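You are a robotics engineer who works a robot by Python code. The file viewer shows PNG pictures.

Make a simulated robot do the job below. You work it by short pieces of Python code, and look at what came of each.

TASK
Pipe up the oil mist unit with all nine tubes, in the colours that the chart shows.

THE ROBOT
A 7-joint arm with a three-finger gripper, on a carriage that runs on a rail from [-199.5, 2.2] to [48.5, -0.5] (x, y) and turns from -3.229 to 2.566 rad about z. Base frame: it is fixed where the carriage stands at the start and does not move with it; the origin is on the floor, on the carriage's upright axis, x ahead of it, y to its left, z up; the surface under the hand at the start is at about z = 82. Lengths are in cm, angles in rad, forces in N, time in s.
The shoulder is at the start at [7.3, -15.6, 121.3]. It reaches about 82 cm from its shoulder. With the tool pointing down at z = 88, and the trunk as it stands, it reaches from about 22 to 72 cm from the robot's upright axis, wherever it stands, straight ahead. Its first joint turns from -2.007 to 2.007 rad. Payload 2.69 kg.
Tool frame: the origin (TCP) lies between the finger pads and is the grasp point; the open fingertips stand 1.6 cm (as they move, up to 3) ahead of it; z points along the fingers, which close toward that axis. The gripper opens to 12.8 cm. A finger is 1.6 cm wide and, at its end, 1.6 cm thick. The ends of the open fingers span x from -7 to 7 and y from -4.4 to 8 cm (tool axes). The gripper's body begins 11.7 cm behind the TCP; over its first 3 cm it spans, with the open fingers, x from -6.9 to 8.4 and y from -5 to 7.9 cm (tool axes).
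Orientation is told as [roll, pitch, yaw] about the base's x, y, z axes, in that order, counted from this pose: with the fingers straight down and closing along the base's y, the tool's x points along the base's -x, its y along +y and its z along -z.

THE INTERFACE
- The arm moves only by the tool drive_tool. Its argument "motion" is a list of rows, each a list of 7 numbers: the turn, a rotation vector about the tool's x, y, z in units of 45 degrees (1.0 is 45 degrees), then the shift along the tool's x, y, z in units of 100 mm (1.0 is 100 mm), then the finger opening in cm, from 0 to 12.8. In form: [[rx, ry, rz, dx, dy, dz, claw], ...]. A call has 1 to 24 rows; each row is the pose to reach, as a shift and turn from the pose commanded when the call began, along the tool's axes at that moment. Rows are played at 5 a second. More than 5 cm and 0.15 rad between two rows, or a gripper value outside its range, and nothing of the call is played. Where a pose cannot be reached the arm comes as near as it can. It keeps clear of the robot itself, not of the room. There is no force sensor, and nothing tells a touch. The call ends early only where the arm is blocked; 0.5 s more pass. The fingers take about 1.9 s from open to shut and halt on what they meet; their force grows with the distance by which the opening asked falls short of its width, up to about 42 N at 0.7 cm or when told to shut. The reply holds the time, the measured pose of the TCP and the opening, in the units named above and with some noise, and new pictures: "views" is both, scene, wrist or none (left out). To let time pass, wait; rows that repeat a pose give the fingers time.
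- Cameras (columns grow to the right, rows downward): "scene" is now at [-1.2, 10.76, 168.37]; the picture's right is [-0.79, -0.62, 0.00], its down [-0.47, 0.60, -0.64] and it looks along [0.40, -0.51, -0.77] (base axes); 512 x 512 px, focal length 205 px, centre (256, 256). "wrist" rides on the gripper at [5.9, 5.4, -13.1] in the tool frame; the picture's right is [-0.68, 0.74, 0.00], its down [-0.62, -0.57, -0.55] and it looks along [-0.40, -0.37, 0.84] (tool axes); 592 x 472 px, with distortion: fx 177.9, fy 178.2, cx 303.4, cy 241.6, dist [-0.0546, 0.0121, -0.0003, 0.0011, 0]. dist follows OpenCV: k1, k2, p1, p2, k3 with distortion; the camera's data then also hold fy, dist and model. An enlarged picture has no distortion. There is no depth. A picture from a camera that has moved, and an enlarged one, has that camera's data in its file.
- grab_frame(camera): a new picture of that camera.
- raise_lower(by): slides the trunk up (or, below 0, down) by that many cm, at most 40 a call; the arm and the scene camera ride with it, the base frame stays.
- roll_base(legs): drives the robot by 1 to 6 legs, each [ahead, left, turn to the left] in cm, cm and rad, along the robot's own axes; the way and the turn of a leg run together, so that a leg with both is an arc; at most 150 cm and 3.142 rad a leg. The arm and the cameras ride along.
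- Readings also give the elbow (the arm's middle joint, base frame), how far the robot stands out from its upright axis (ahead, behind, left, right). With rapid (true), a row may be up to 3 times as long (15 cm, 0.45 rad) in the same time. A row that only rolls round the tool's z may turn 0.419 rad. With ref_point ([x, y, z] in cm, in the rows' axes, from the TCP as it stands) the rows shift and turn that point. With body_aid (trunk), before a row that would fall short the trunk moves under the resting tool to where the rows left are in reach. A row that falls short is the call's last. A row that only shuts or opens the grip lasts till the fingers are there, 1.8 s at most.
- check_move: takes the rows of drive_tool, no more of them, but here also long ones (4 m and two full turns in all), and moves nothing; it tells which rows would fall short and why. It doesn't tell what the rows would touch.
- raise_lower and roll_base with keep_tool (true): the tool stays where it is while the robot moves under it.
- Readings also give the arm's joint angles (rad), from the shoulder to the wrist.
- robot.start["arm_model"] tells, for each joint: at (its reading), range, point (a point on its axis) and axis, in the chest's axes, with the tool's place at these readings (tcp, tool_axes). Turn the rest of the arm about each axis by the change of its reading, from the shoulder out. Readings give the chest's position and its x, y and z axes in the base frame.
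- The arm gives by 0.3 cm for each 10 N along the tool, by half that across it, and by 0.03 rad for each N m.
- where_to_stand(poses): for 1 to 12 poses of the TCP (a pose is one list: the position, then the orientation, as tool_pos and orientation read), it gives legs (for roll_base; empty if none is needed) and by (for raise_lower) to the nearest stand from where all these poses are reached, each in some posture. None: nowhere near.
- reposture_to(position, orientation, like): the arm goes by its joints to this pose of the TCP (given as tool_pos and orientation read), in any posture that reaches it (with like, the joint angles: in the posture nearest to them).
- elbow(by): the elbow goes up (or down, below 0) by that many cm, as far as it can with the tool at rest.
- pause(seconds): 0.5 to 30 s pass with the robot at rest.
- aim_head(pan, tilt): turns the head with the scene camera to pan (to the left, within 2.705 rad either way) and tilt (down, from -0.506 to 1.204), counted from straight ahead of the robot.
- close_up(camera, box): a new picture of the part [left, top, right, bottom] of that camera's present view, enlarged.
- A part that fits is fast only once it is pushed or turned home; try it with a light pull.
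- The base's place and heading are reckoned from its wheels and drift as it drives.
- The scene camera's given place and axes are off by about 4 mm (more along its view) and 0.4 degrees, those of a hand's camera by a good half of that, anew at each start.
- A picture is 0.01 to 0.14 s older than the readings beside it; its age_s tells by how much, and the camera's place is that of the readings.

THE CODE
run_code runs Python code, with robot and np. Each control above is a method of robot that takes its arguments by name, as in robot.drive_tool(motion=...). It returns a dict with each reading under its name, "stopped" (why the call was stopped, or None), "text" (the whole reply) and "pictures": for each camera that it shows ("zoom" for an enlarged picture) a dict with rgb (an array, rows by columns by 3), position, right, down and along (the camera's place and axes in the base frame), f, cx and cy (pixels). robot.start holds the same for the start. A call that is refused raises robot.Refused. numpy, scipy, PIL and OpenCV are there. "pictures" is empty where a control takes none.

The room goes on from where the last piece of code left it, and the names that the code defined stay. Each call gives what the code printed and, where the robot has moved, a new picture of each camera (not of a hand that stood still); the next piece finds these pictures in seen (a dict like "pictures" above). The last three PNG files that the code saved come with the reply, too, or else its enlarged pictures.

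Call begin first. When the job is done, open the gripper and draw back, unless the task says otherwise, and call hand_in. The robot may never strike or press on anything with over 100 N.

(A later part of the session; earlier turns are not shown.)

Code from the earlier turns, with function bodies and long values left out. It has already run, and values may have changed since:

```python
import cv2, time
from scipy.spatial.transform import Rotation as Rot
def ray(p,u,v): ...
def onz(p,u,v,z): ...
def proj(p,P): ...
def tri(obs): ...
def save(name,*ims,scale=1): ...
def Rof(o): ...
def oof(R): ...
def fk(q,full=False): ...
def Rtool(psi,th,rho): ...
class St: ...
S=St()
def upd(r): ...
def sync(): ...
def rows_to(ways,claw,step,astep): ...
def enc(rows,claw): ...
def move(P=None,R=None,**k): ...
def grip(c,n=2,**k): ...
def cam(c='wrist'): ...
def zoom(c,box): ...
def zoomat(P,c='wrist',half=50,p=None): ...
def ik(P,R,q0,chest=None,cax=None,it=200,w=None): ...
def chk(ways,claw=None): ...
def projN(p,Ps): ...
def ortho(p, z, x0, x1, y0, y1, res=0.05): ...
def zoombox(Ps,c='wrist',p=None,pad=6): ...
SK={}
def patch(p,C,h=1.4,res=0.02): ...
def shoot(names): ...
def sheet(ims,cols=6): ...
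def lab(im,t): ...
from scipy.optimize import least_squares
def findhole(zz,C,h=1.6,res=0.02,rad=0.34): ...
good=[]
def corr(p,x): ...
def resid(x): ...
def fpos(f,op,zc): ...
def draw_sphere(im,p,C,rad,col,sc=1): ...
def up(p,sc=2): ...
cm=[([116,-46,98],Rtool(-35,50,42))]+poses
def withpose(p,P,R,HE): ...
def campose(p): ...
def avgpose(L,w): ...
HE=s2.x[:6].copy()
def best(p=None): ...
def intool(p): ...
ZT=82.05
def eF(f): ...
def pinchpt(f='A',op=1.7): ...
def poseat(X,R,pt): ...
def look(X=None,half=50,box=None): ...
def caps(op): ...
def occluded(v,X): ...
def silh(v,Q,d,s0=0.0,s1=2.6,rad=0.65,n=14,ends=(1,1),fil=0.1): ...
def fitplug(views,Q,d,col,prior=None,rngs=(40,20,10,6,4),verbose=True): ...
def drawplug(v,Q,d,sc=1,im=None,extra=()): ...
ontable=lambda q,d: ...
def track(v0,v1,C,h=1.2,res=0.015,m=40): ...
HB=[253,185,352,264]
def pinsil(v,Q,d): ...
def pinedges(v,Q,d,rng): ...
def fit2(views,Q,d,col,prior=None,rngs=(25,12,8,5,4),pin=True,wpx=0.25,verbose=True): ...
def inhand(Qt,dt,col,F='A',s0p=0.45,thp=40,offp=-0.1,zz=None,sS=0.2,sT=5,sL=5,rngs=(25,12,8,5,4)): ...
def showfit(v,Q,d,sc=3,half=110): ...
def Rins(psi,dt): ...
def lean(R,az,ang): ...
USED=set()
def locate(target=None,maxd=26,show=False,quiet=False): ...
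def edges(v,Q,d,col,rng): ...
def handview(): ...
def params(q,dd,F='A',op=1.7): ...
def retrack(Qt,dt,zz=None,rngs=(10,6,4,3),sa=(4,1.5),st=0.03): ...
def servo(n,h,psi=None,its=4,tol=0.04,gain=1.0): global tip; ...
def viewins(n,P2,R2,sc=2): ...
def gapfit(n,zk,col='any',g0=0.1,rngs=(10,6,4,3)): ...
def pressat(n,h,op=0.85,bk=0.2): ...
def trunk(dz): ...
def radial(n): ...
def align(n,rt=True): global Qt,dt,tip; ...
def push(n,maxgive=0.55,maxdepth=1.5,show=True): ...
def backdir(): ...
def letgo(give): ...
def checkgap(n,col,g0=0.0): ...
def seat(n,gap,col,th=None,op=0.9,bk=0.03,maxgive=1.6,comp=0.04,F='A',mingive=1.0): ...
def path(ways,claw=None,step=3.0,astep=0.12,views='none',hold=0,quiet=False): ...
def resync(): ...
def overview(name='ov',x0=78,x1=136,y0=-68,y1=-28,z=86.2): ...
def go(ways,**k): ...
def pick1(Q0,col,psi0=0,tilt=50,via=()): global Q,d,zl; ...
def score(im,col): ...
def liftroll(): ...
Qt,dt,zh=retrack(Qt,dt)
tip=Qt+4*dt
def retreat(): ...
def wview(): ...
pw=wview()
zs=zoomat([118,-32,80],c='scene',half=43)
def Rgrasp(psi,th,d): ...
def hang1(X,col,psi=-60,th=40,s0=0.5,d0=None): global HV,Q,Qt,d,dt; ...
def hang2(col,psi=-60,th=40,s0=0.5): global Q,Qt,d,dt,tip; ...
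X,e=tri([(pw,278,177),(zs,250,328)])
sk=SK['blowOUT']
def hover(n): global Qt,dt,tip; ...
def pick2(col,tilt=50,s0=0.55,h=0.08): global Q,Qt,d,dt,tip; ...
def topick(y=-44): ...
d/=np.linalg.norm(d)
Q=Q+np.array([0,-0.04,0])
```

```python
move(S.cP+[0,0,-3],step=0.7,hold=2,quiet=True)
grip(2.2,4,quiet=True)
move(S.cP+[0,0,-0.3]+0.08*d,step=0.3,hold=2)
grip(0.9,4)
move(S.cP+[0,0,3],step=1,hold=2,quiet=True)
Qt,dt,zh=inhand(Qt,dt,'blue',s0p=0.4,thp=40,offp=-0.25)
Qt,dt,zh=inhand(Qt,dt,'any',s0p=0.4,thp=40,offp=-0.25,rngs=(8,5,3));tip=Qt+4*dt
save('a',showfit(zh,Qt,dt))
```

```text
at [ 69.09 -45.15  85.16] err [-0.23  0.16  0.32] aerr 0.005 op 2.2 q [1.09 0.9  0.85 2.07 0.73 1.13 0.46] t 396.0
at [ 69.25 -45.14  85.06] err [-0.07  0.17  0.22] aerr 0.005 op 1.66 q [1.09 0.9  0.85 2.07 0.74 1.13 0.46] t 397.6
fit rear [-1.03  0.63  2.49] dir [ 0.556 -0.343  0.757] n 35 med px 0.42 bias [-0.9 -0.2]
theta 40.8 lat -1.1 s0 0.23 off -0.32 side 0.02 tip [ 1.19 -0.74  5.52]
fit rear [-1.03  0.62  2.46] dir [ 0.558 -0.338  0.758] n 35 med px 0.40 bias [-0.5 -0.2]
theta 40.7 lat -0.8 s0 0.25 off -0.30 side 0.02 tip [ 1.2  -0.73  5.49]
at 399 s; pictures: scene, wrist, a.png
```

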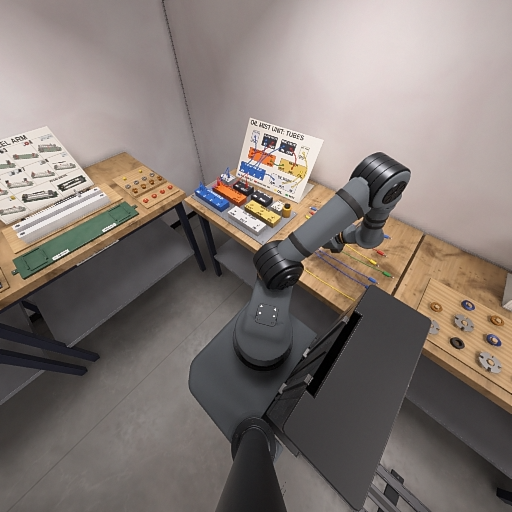

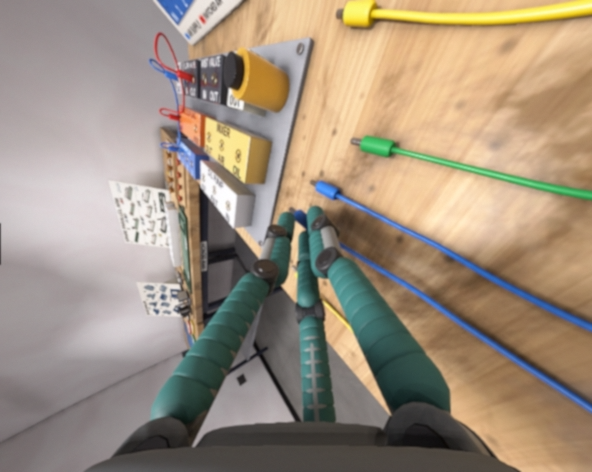

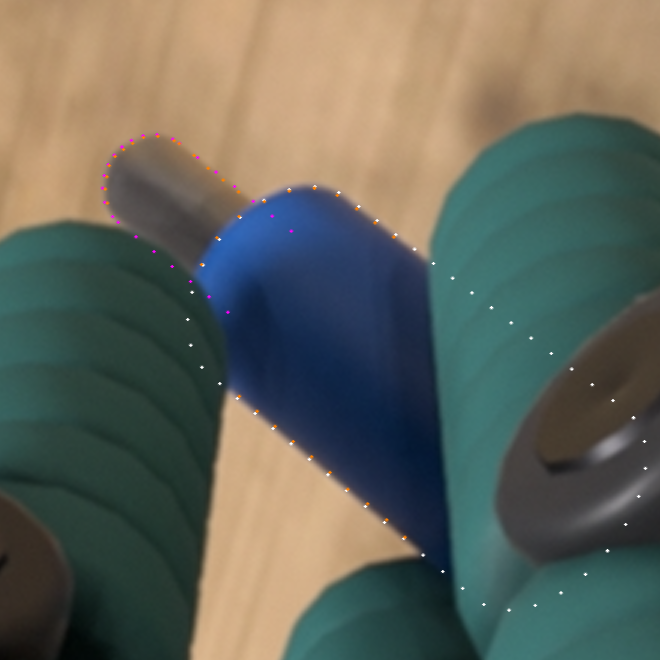

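```python
def carry1(n,psi=-48,dx=-11):
    global sk
    sk=SK[n];Ri=Rins(psi,dt);x=sk[0]+dx
    w=[poseat([max(x-2,97),-21,112],Ri,tip),poseat([x,-21,98],Ri,tip)]
    if sk[1]<-44: w+=[poseat([x+4,-33,97],Ri,tip)]
    go(w+[poseat(sk+[-2,3,8],Ri,tip),poseat(sk+[0,0,4],Ri,tip),poseat(sk+[0,0,2.3],Ri,tip)],step=1.5,hold=4)
    hover(n)
liftroll();carry1('man1')
```

```text
at [ 83.93 -37.67 122.14] err [-0.07  0.33  0.14] aerr 0.005 op 1.66 q [ 0.4   1.17 -0.17  1.65  0.15  1.58  2.08] t 404.9
at [100.2  -24.98 118.91] err [ 0.2   0.02 -0.09] aerr 0.006 op 1.66 q [ 0.02  0.68 -0.22  1.83 -0.18  0.97  0.14] t 411.5
at [120.95 -37.68  93.76] err [0.06 0.05 0.07] aerr 0.007 op 1.66 q [-0.06  0.61  0.87  1.28 -0.67  0.4   1.2 ] t 420.2
theta 40.6 lat -0.2 s0 0.24 off -0.29 side 0.02 tip [ 1.22 -0.69  5.5 ]
locate ['man1', 'man2', 'man3'] dP vs cmd [-0.05  0.06  0.05] rot [-0.002  -0.0027 -0.0003] cost 4.7
[0.   0.07 2.36]
at 420 s; pictures: scene, wrist, loc.png, a.png
```

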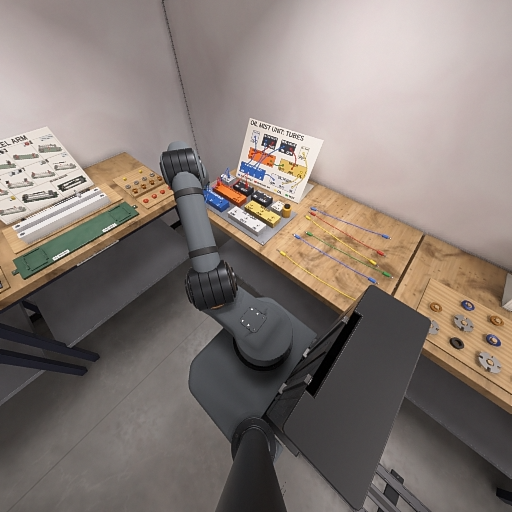

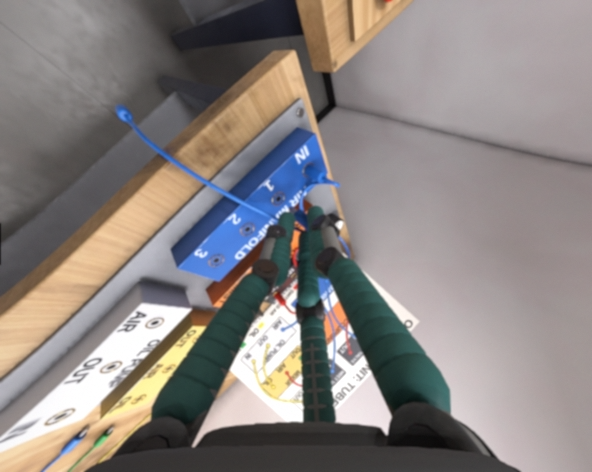

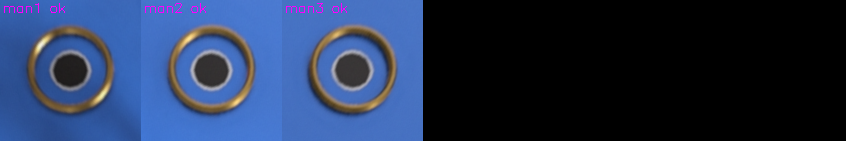

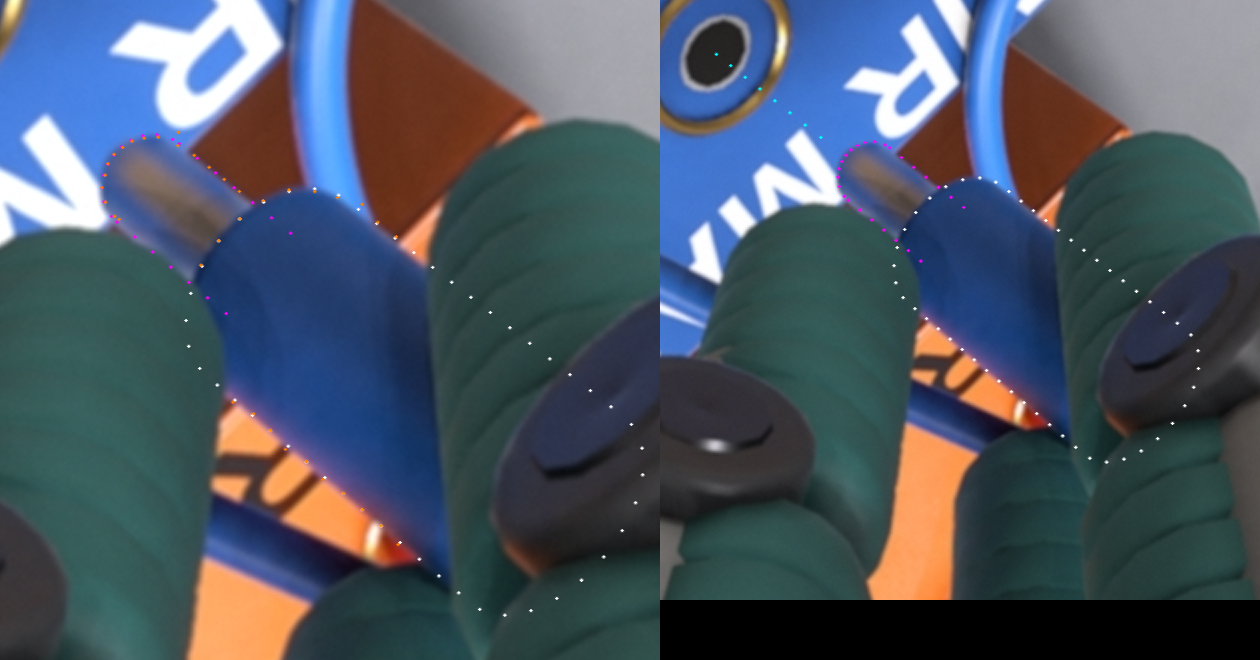

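```python
LO=np.array([0,2.15,0]);TPL={}
def gray(im): im=im.astype(np.float32);return im.mean(2)
for n in SK:
    L=[]
    for ob in good:
        if ob['n']!=n: continue
        v=withpose(ob['z'],*avgpose([cm[ob['k']-2],(ob['P'],ob['R']),campose(ob['z'])],(1,1,1)),HE)
        W=onz(v,*ob['uv'],SK[n][2]);c=W+LO;dv=c-v['position']
        uv=projN(v,[c+[a,b,0] for a in(-1.1,1.1) for b in(-1.1,1.1)])
        if uv.min()<0 or uv[:,0].max()>591 or uv[:,1].max()>471 or -dv[2]/np.linalg.norm(dv)<0.55: continue
        im=patch(v,c,1.1,0.02)[14:-20].astype(np.float32)
        r_,g_,b_=im[...,0],im[...,1],im[...,2]
        if ((g_>r_+20)&(g_>b_-6)).mean()>0.01: continue
        g=gray(im);L.append((g-g.mean())/g.std())
    if L: TPL[n]=np.median(L,0).astype(np.float32)
    else: print('none',n)
save('a',sheet([np.repeat(np.clip(128+50*TPL[n],0,255).astype(np.uint8)[...,None],3,2) for n in TPL],9))
def findlabel(zz,n,m=30):
    c=SK[n]+LO;g=gray(patch(zz,c,1.1+m*0.02+1e-6,0.02)[14:-20]);s=cv2.matchTemplate(g,TPL[n],cv2.TM_CCOEFF_NORMED)
    iy,ix=np.unravel_index(s.argmax(),s.shape)
    if not(0<ix<s.shape[1]-1 and 0<iy<s.shape[0]-1): return c,0
    sub=lambda l,c_,r:0.5*(l-r)/(l-2*c_+r)
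    return c+0.02*np.array([-(ix+sub(*s[iy,ix-1:ix+2])-(s.shape[1]-1)/2),iy+sub(*s[iy-1:iy+2,ix])-(s.shape[0]-1)/2,0]),s.max()
def locate(target=None,maxd=26,show=False,quiet=False):
    p=cam();P,R=best(p);pw=withpose(p,P,R,HE);pw.update(P=P,R=R,op=S.op);obs=[];ims=[]
    def vis(X):
        v=X-pw['position']
        if v@pw['along']<4 or np.linalg.norm(v)>maxd or -v[2]/np.linalg.norm(v)<0.35: return False
        u=proj(pw,X);return 15<u[0]<577 and 15<u[1]<415 and not occluded(pw,X[None])[0]
    ref=SK[target] if target else P
    for n in sorted(SK,key=lambda n:np.linalg.norm(SK[n]-ref)):
        X=SK[n]
        if len(obs)>=9: break
        if (n not in USED or n==target) and vis(X):
            zz=withpose(zoomat(X,p=pw),P,R,HE)
            W,sc,rms,rad=findhole(zz,X);ok=sc>12 and rms<0.022 and abs(rad-0.332)<0.025 and np.linalg.norm(W-X)<0.8
            if show: ims.append(lab(patch(zz,W),n+(' ok' if ok else ' NO')))
            if ok: obs.append((n,X,zz,proj(zz,W)))
        if n in TPL and vis(X+LO):
            zz=withpose(zoomat(X+LO,p=pw,half=65),P,R,HE);W,sc=findlabel(zz,n)
            if show: ims.append(lab(patch(zz,W),'%.2f'%sc))
            if sc>0.8: obs.append(('L'+n,X+LO,zz,proj(zz,W)))
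    def un(x): return P+x[:3],Rot.from_rotvec(x[3:]).as_matrix()@R
    def f(x):
        P2,R2=un(x);o=[]
        for n,X,zz,uv in obs:
            q=withpose(zz,P2,R2,HE);oo,dd=ray(q,*uv);v=X-oo;e=v-(v@dd)*dd;sg=0.008 if n==target else 0.03 if n[0]!='L' else 0.04
            e=np.array([e@q['right'],e@q['down']])/sg
            if n!=target: k=np.linalg.norm(e)+1e-9;e=e/k*2*np.sqrt(np.log1p(k*k/4))
            o+=list(e)
        return np.r_[o,x[:3]/0.18,x[3:]/0.006]
    s=least_squares(f,np.zeros(6),x_scale=[.1,.1,.1,.005,.005,.005]);P2,R2=un(s.x)
    if not quiet: print('locate',[o[0] for o in obs],'dP vs cmd',(P2-S.cP).round(2),'rot',Rot.from_matrix(R2@S.cR.T).as_rotvec().round(4),'res',np.linalg.norm(s.fun[:-6].reshape(-1,2),axis=1).round(1))
    if show and ims: save('loc',sheet(ims,9))
    return P2,R2,[o[0] for o in obs]
P2,R2,ob=locate('man1',show=True);print((P2+R2@tip-sk).round(2))
```

```text
locate ['man1', 'Lman1', 'LmanIN', 'man2', 'Lman2', 'man3', 'Lman3'] dP vs cmd [-0.06  0.05  0.05] rot [-0.0011 -0.0041 -0.    ] res [0.4 0.4 0.7 1.2 1.4 0.8 0.1]
[-0.01  0.07  2.36]
at 420 s; pictures: a.png, loc.png
```

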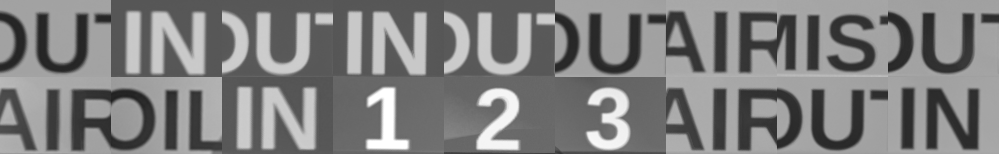

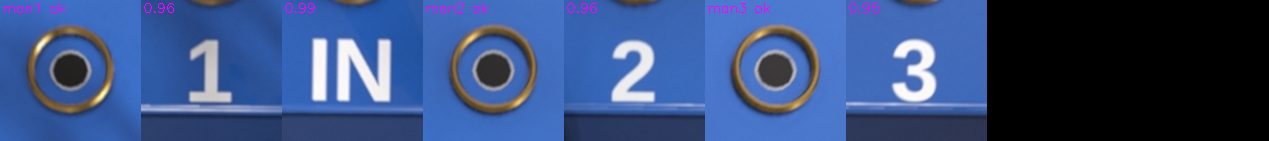

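```python
def servo(n,h,its=4,tol=0.04,gain=1.0):
    sk=SK[n]
    for i in range(its):
        P2,R2,ob=locate(n,quiet=True);e=P2+R2@tip-sk-[0,0,h];dw=R2@dt
        done=np.linalg.norm(e[:2])<tol and abs(e[2])<0.15
        if done or i==its-1: print('  servo',h,'err',e.round(2),'axis',np.degrees(dw[:2]).round(1),len(ob),n in ob,'its',i);break
        Rn=S.cR
        if np.linalg.norm(dw[:2])>0.015: Rn=Rot.from_rotvec(np.cross(dw,[0,0,-1])).as_matrix()@S.cR
        g=np.array([gain,gain,1.]) if i==0 else np.array([0.7,0.7,0.8])
        move(S.cP+S.cR@tip-Rn@tip-g*e,Rn,step=0.7,hold=3,quiet=True)
    return P2,R2
def align(n):
    servo(n,1.1,its=3,tol=0.08,gain=0.85)
    P2,R2=servo(n,0.6,its=6,tol=0.05,gain=0.8);save('a',viewins(n,P2,R2))
align('man1');dep,want=push('man1')
```

```text
servo 1.1 err [ 0.03 -0.01  0.04] axis [0.9 0.2] 8 True its 1
  servo 0.6 err [-0.01  0.05 -0.04] axis [ 0.  -0.1] 8 True its 2
  tip [-0.03  0.04  0.19] want 0.26 give -0.02 1.66 7
  tip [-0.11 -0.03 -0.11] want -0.04 give 0.04 1.66 6
  tip [-0.01 -0.12 -0.37] want -0.34 give 0.03 1.66 6
  tip [-0.01 -0.13 -0.51] want -0.64 give 0.12 1.66 7
  tip [-0.02 -0.12 -0.86] want -0.94 give 0.06 1.66 7
  tip [-0.02 -0.12 -0.96] want -1.24 give 0.33 1.66 7
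  tip [-0.01 -0.13 -1.06] want -1.54 give 0.45 1.66 7
  tip [ 0.02 -0.17 -1.15] want -1.84 give 0.72 1.66 7
at 430 s; pictures: scene, wrist, a.png, push.png
```

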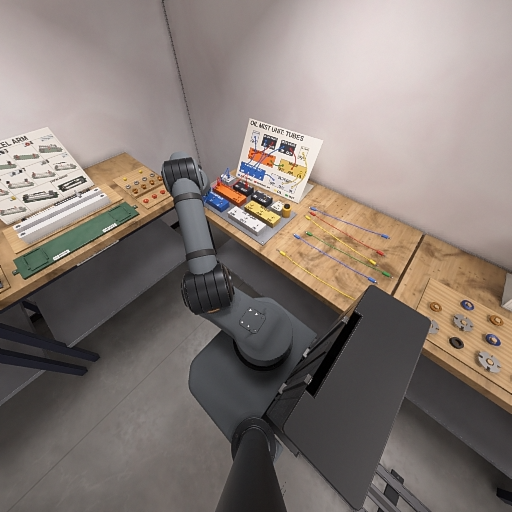

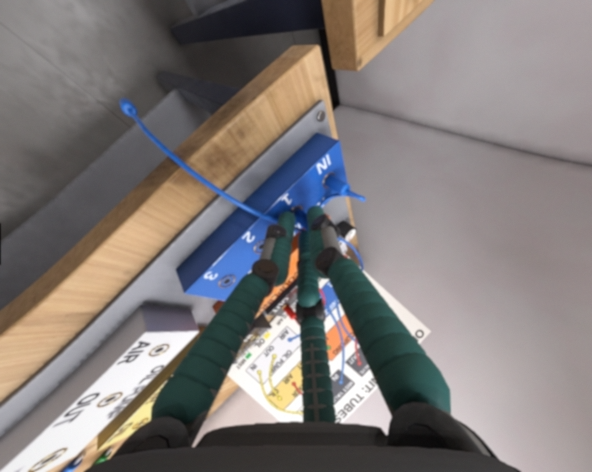

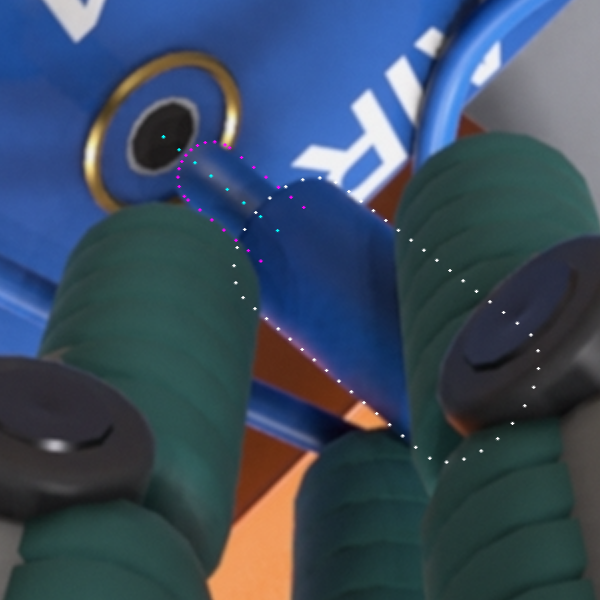

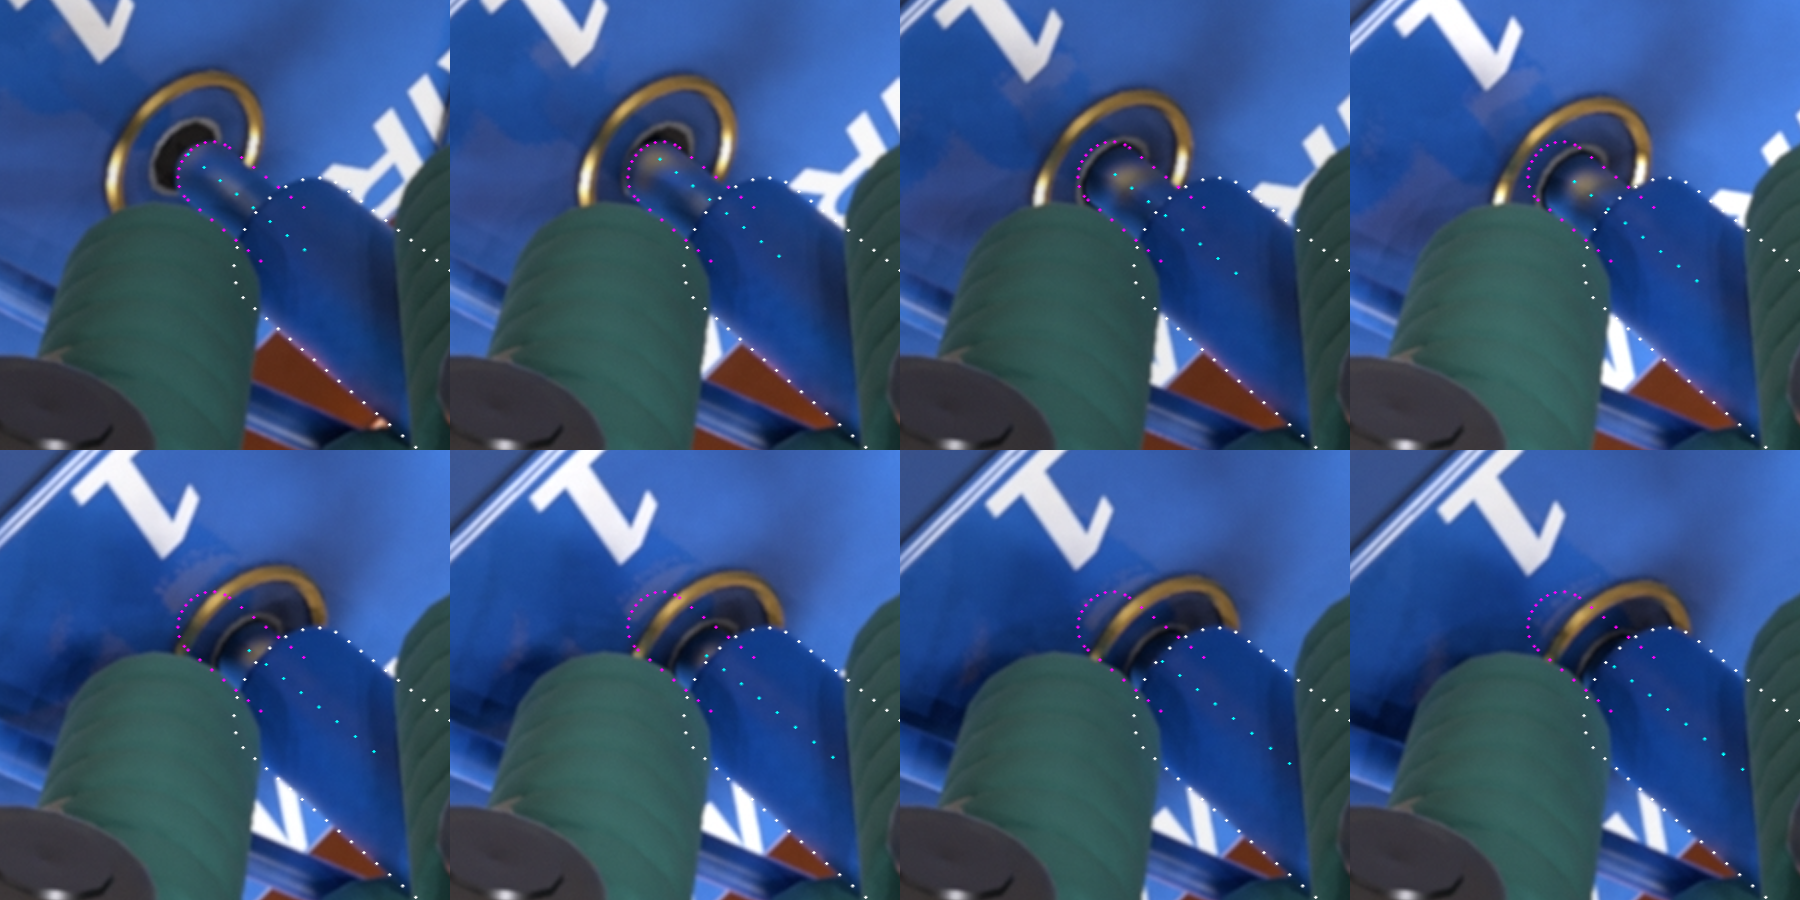

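```python
letgo(0.7);seat('man1',0.35,'any');
```

```text
press start err [0.02 0.07 0.03] 6
  pinch bk 0.00 side -0.02 h 3.79 give -0.04 0.84 7
  pinch bk 0.02 side -0.01 h 3.51 give -0.03 0.84 7
  pinch bk 0.02 side 0.01 h 3.48 give 0.18 0.84 7
  pinch bk 0.00 side 0.02 h 3.44 give 0.40 0.84 7
  pinch bk 0.06 side 0.03 h 3.41 give 0.62 0.84 7
  pinch bk 0.01 side 0.09 h 3.37 give 0.83 0.84 8
  pinch bk 0.02 side 0.05 h 2.98 give 0.62 0.84 7
  pinch bk 0.00 side 0.06 h 2.97 give 0.86 0.84 7
  pinch bk 0.04 side 0.11 h 2.92 give 1.10 0.92 7
man1 gap -0.12 tilt [0.8 0.8]
at 448 s; pictures: scene, wrist, seat.png, gap.png
```

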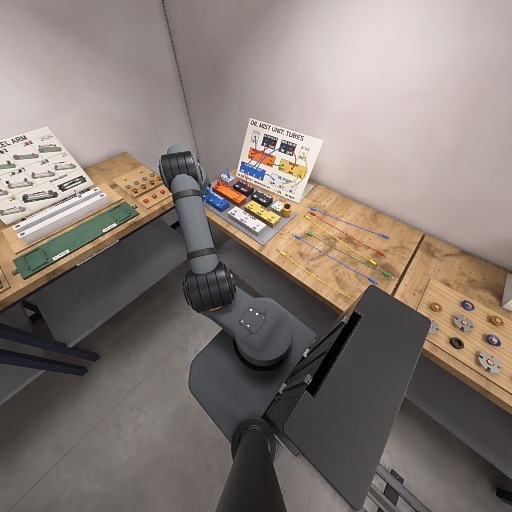

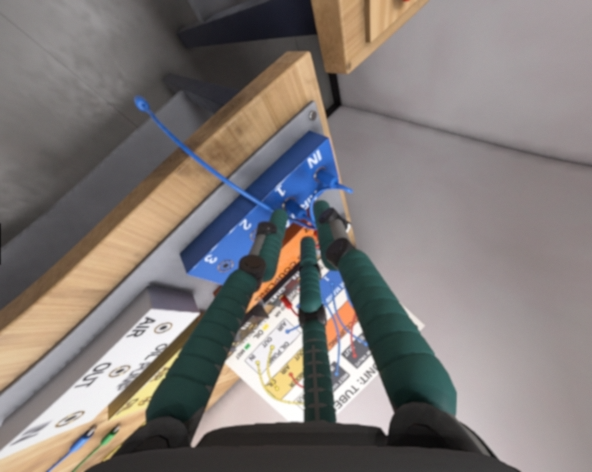

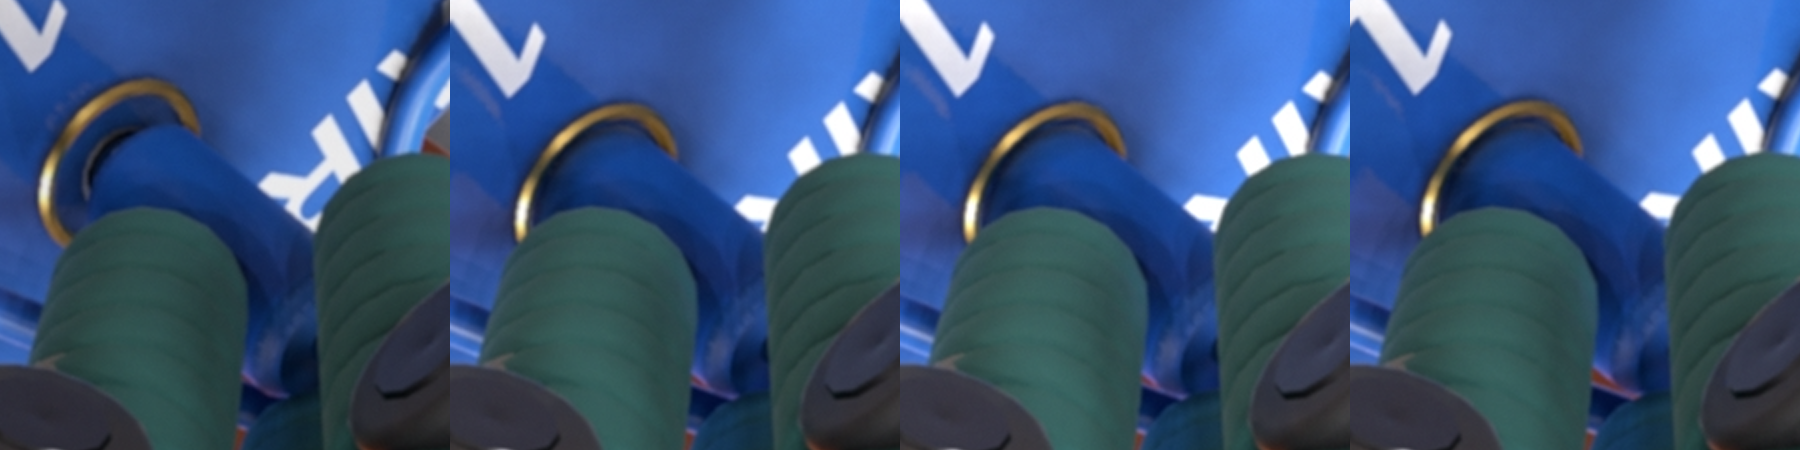

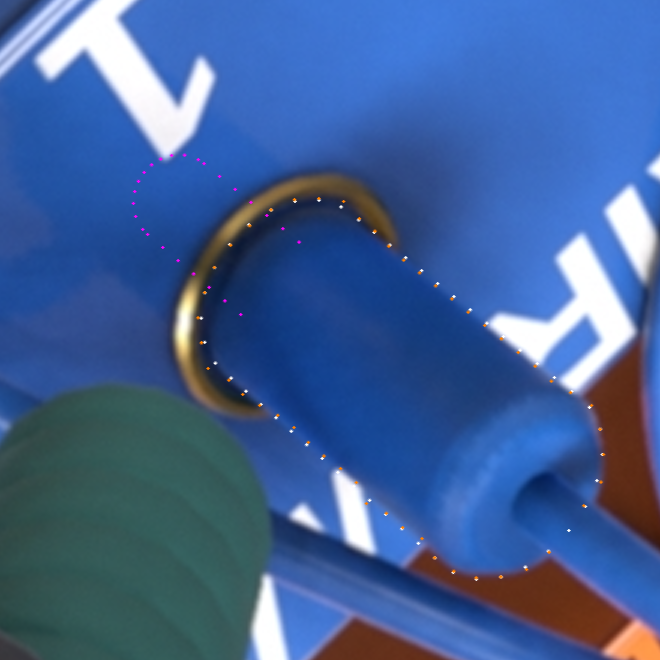

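```python
def blob(v,col,X0,rad):
    """centre of the thickest patch of this colour near X0"""
    m=(score(v['rgb'],col)>0).astype(np.uint8);c=proj(v,X0);rp=rad*v['f']/((X0-v['position'])@v['along'])
    yy,xx=np.mgrid[:m.shape[0],:m.shape[1]];dtf=cv2.distanceTransform(m,cv2.DIST_L2,5)*(np.hypot(xx-c[0],yy-c[1])<rp)
    k=dtf>0.8*dtf.max();n,L=cv2.connectedComponents(k.astype(np.uint8));k=L==L[np.unravel_index(dtf.argmax(),dtf.shape)]
    return xx[k].mean(),yy[k].mean()
def findhang(col,X0,zv=None):
    global X,pw,zs
    X0=np.array(X0,float);zv=zv or X0[2]+17
    go([([X0[0]-5,-26,99],Rtool(-55,42,150)),([X0[0]-5,-19,zv],Rtool(-60,42,150))],claw=3.6,hold=3)
    v1=look(X0,half=70);zs=zoomat(X0,c='scene',half=43)
    a=blob(v1,col,X0,6);b=blob(zs,col,X0,6)
    X,e=tri([(v1,*a),(zs,*b)]);print(X.round(2),e)
    i1=v1['rgb'].copy();i2=zs['rgb'].copy();cv2.circle(i1,(int(a[0]),int(a[1])),4,(255,255,255),-1);cv2.circle(i2,(int(b[0]),int(b[1])),3,(255,255,255),-1);save('b',i1,i2)
    return max(e)<0.5
retreat()
if findhang('blue',[118,-28.5,66]): hang1(X,'blue')
```

```text
at [112.95 -19.03  82.91] err [-0.05 -0.03 -0.09] aerr 0.006 op 3.58 q [-1.09  1.44  1.08  1.35 -1.5   0.52  2.28] t 451.9
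[118.44 -28.26  66.25] [0.16, 0.16]
fit rear [118.32 -28.1   67.41] dir [ 0.031 -0.004 -1.   ] n 51 med px 0.22 bias [0.1 0.1]
fit rear [118.36 -28.39  67.15] dir [ 0.068  0.025 -0.997] n 95 med px 1.18 bias [-0.3  0. ]
at 454 s; pictures: scene, wrist, b.png, a.png
```

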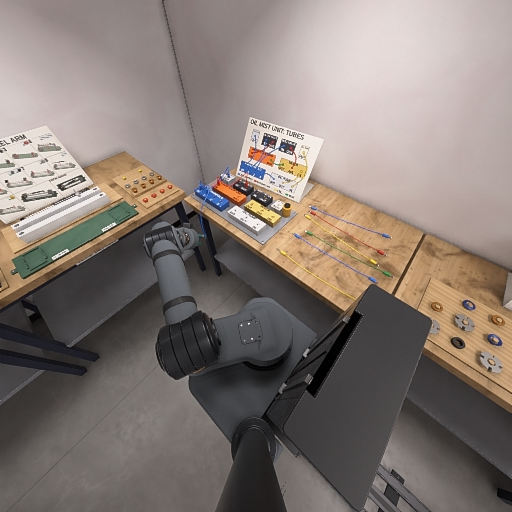

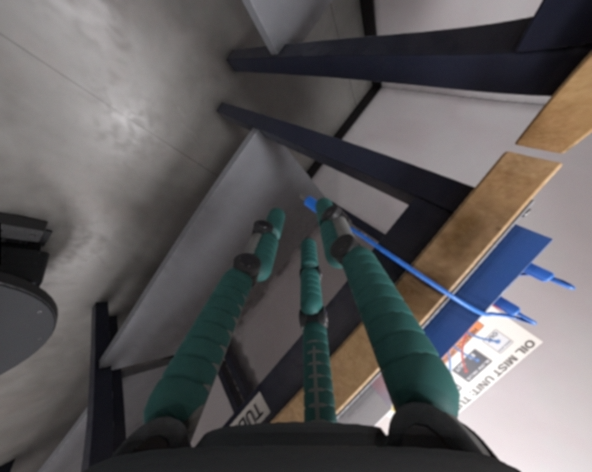

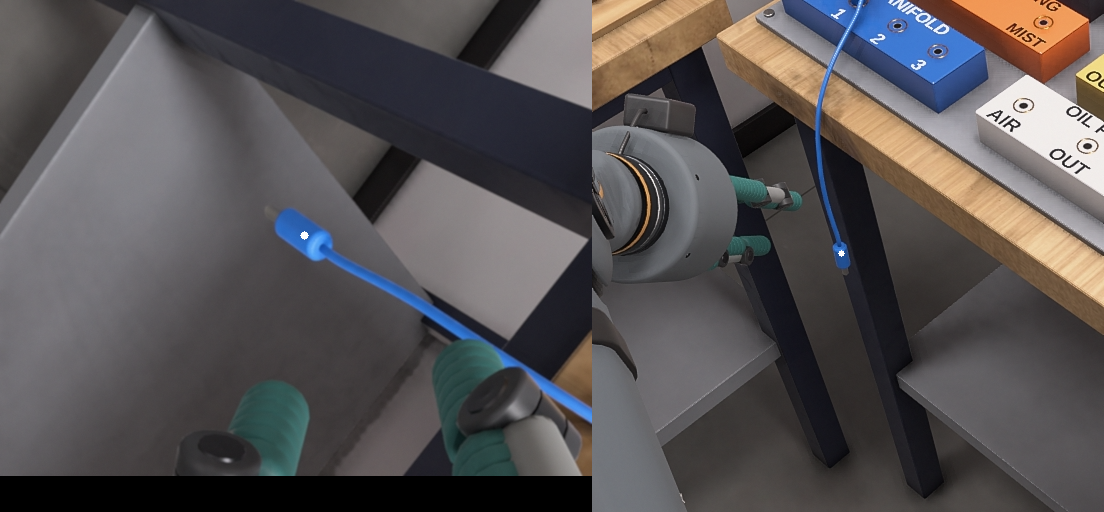

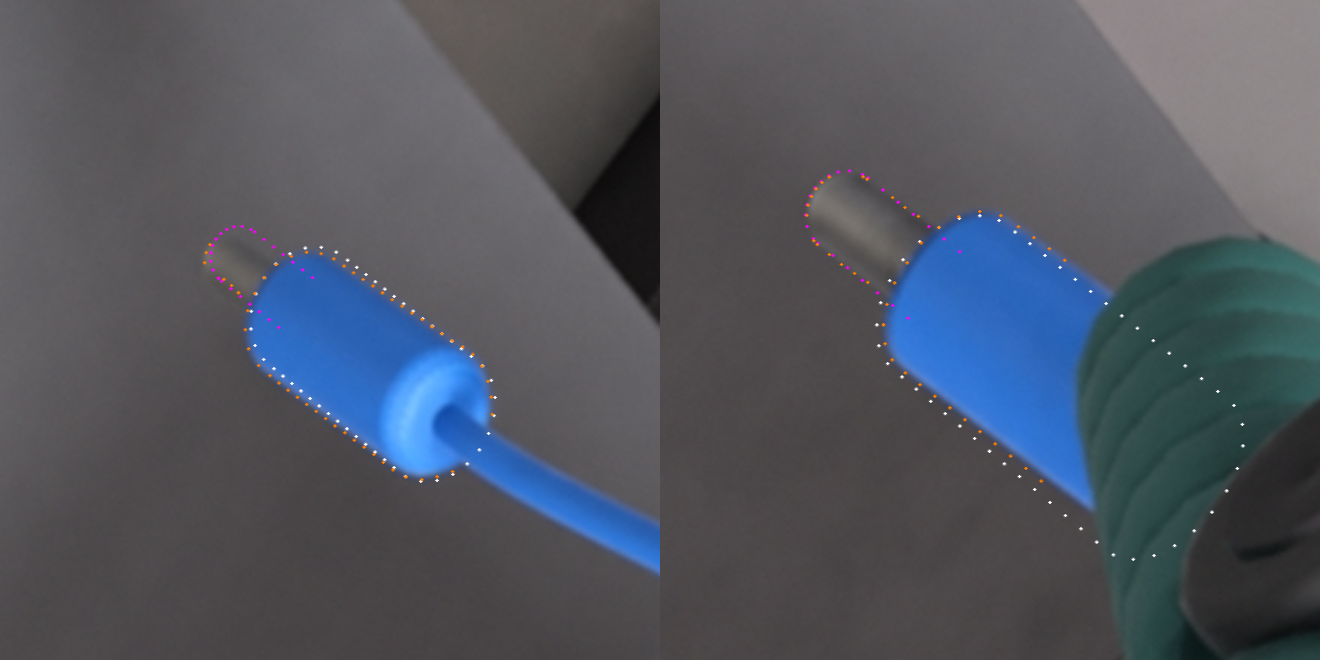

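```python
c=Q+1.6*d;d=np.array([0.03,0.005,-1]);d/=np.linalg.norm(d);Q=c-1.6*d
hang2('blue')
```

```text
fit rear [118.47 -28.36  67.13] dir [ 0.023  0.009 -1.   ] n 58 med px 0.39 bias [-0.6 -0. ]
theta 40.4 lat -0.2 s0 0.66 off -0.12 side 0.14
corr [-0.1   0.22 -0.04]
at [117.31 -26.58  67.99] err [-0.15 -0.09 -0.15] aerr 0.003 op 1.65 q [-0.68  1.12  1.57  0.9  -1.57  0.42  2.37] t 459.6
fit rear [-0.93  0.56  2.38] dir [ 0.6   -0.307  0.739] n 36 med px 0.31 bias [-0.3  0.1]
theta 42.3 lat 2.0 s0 0.24 off -0.16 side 0.03 tip [ 1.47 -0.66  5.34]
fit rear [-0.93  0.55  2.35] dir [ 0.6   -0.302  0.741] n 36 med px 0.32 bias [-0.5  0.1]
theta 42.2 lat 2.2 s0 0.25 off -0.13 side 0.02 tip [ 1.47 -0.66  5.31]
at 460 s; pictures: scene, wrist, a.png
```

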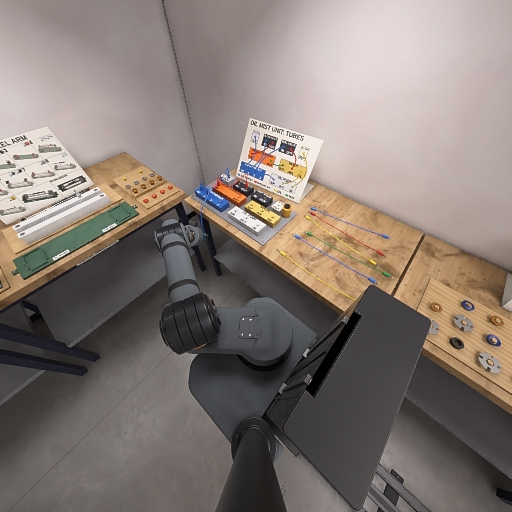

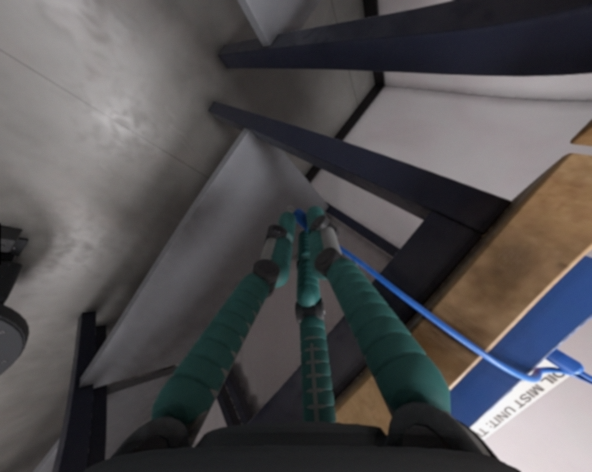

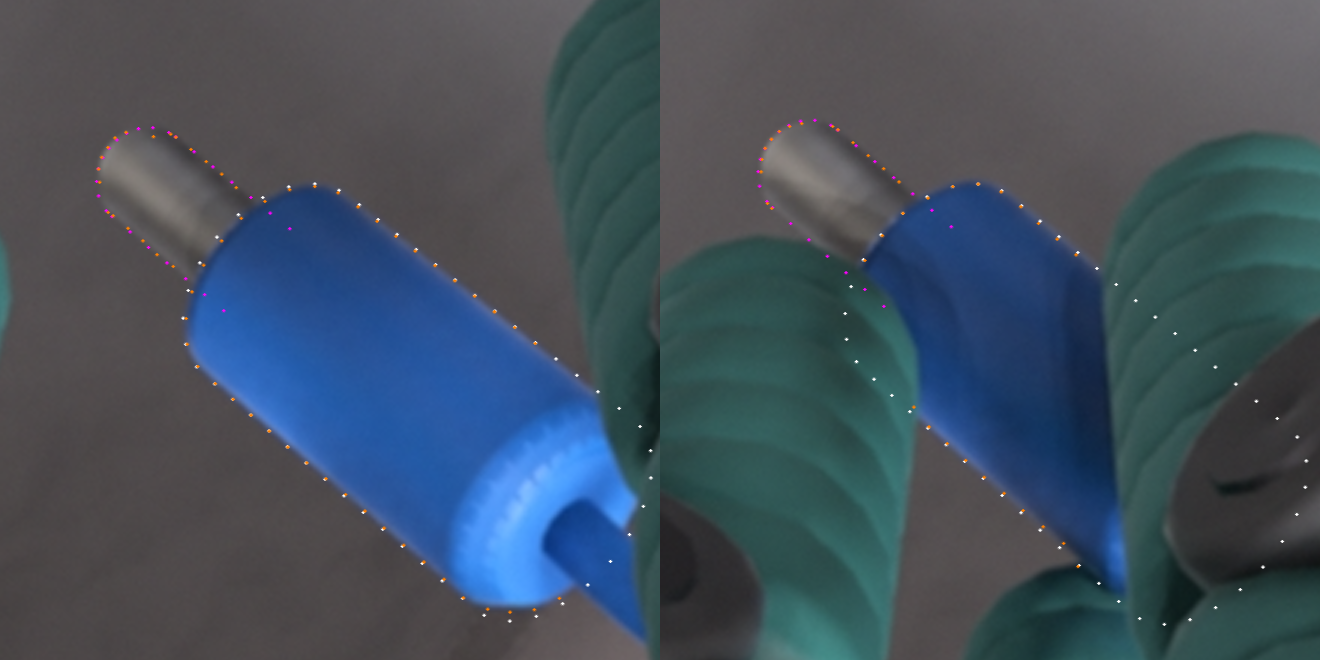

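```python
def carry2(n,mid,psi=-50):
    global sk
    sk=SK[n];Ri=Rins(psi,dt);t0=S.cP+S.cR@tip
    go([poseat(t0+[0,2,3],S.cR,tip),poseat([t0[0],-24,84],Rins(-60,dt),tip),poseat([t0[0],-27,95],Ri,tip)]+[poseat(m,Ri,tip) for m in mid]+[poseat(sk+[0,0,7],Ri,tip),poseat(sk+[0,0,2.3],Ri,tip)],step=1.5,hold=4)
    hover(n)
carry2('blowIN',[[116,-37,102],[114,-47,100]],psi=-58)
```

```text
at [114.58 -54.34  93.5 ] err [-0.03  0.17 -0.06] aerr 0.004 op 1.65 q [ 0.21  0.55  1.03  1.   -0.52  0.49  0.88] t 471.8
theta 42.0 lat 2.1 s0 0.24 off -0.13 side 0.03 tip [ 1.46 -0.65  5.33]
locate ['blowIN', 'LblowIN', 'LblowOUT', 'Lreg', 'headMIST', 'LheadMIST', 'mistIN', 'LmistIN', 'mixOUT', 'LmixOUT'] dP vs cmd [-0.12  0.11 -0.16] rot [-0.0051 -0.0042 -0.0015] res [0.2 0.4 0.6 0.1 0.5 0.5 0.2 0.7 0.9 0.2]
[-0.09  0.07  2.15]
at 472 s; pictures: scene, wrist, loc.png, a.png
```

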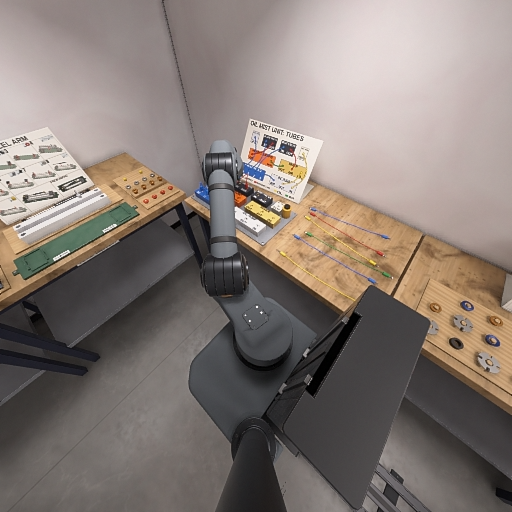

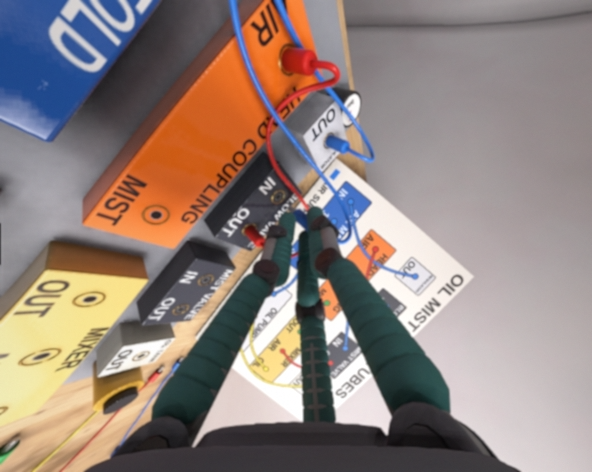

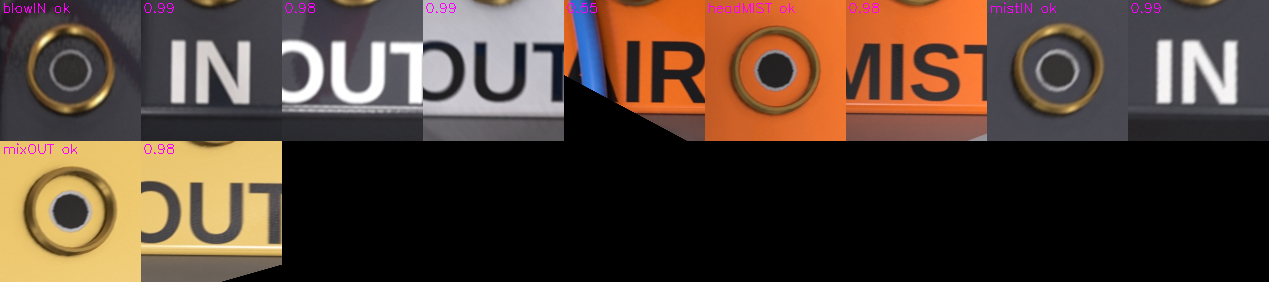

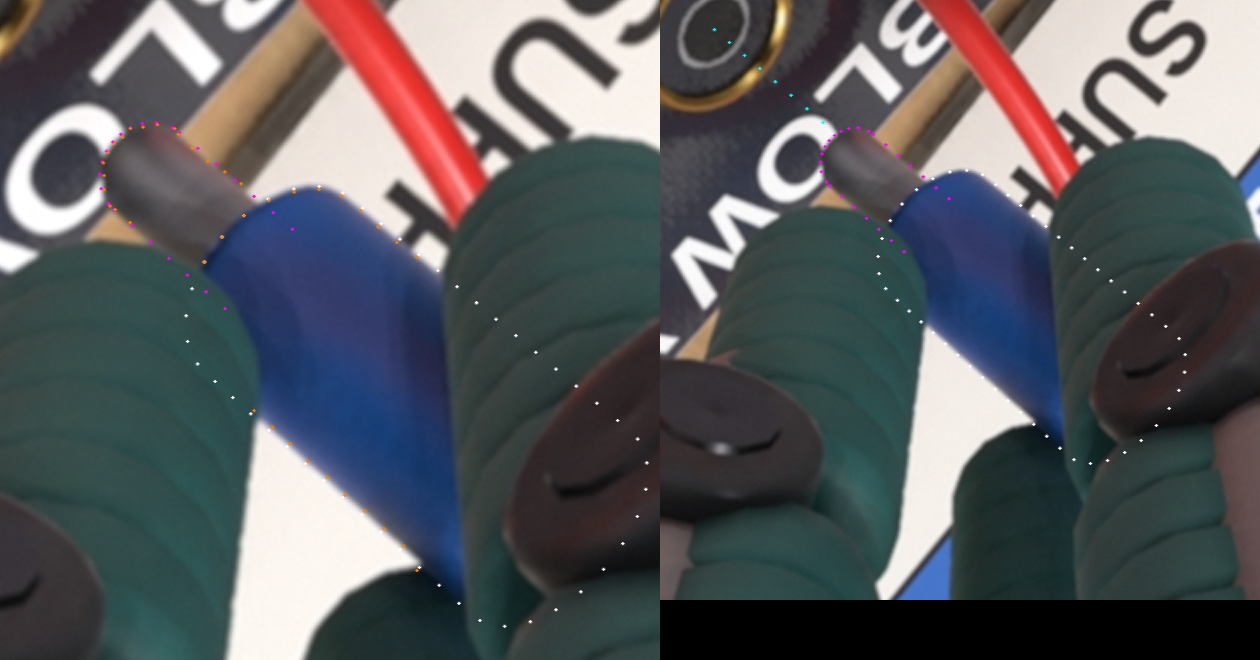

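```python
align('blowIN');dep,want=push('blowIN')
```

```text
servo 1.1 err [-0.05 -0.04 -0.04] axis [ 0.3 -0.4] 9 True its 1
  servo 0.6 err [ 0.03 -0.1   0.05] axis [ 0.3 -0.4] 9 True its 5
  tip [-0.   -0.13  0.34] want 0.35 give -0.07 1.65 9
  tip [-0.06 -0.04  0.1 ] want 0.05 give 0.09 1.65 9
  tip [-0.06  0.04 -0.2 ] want -0.25 give 0.09 1.65 9
  tip [-0.01  0.02 -0.43] want -0.55 give 0.11 1.65 9
  tip [-0.01  0.02 -0.72] want -0.85 give 0.16 1.65 9
  tip [-0.01  0.02 -0.82] want -1.15 give 0.30 1.65 9
  tip [-0.    0.02 -0.91] want -1.45 give 0.58 1.65 10
at 483 s; pictures: scene, wrist, a.png, push.png
```

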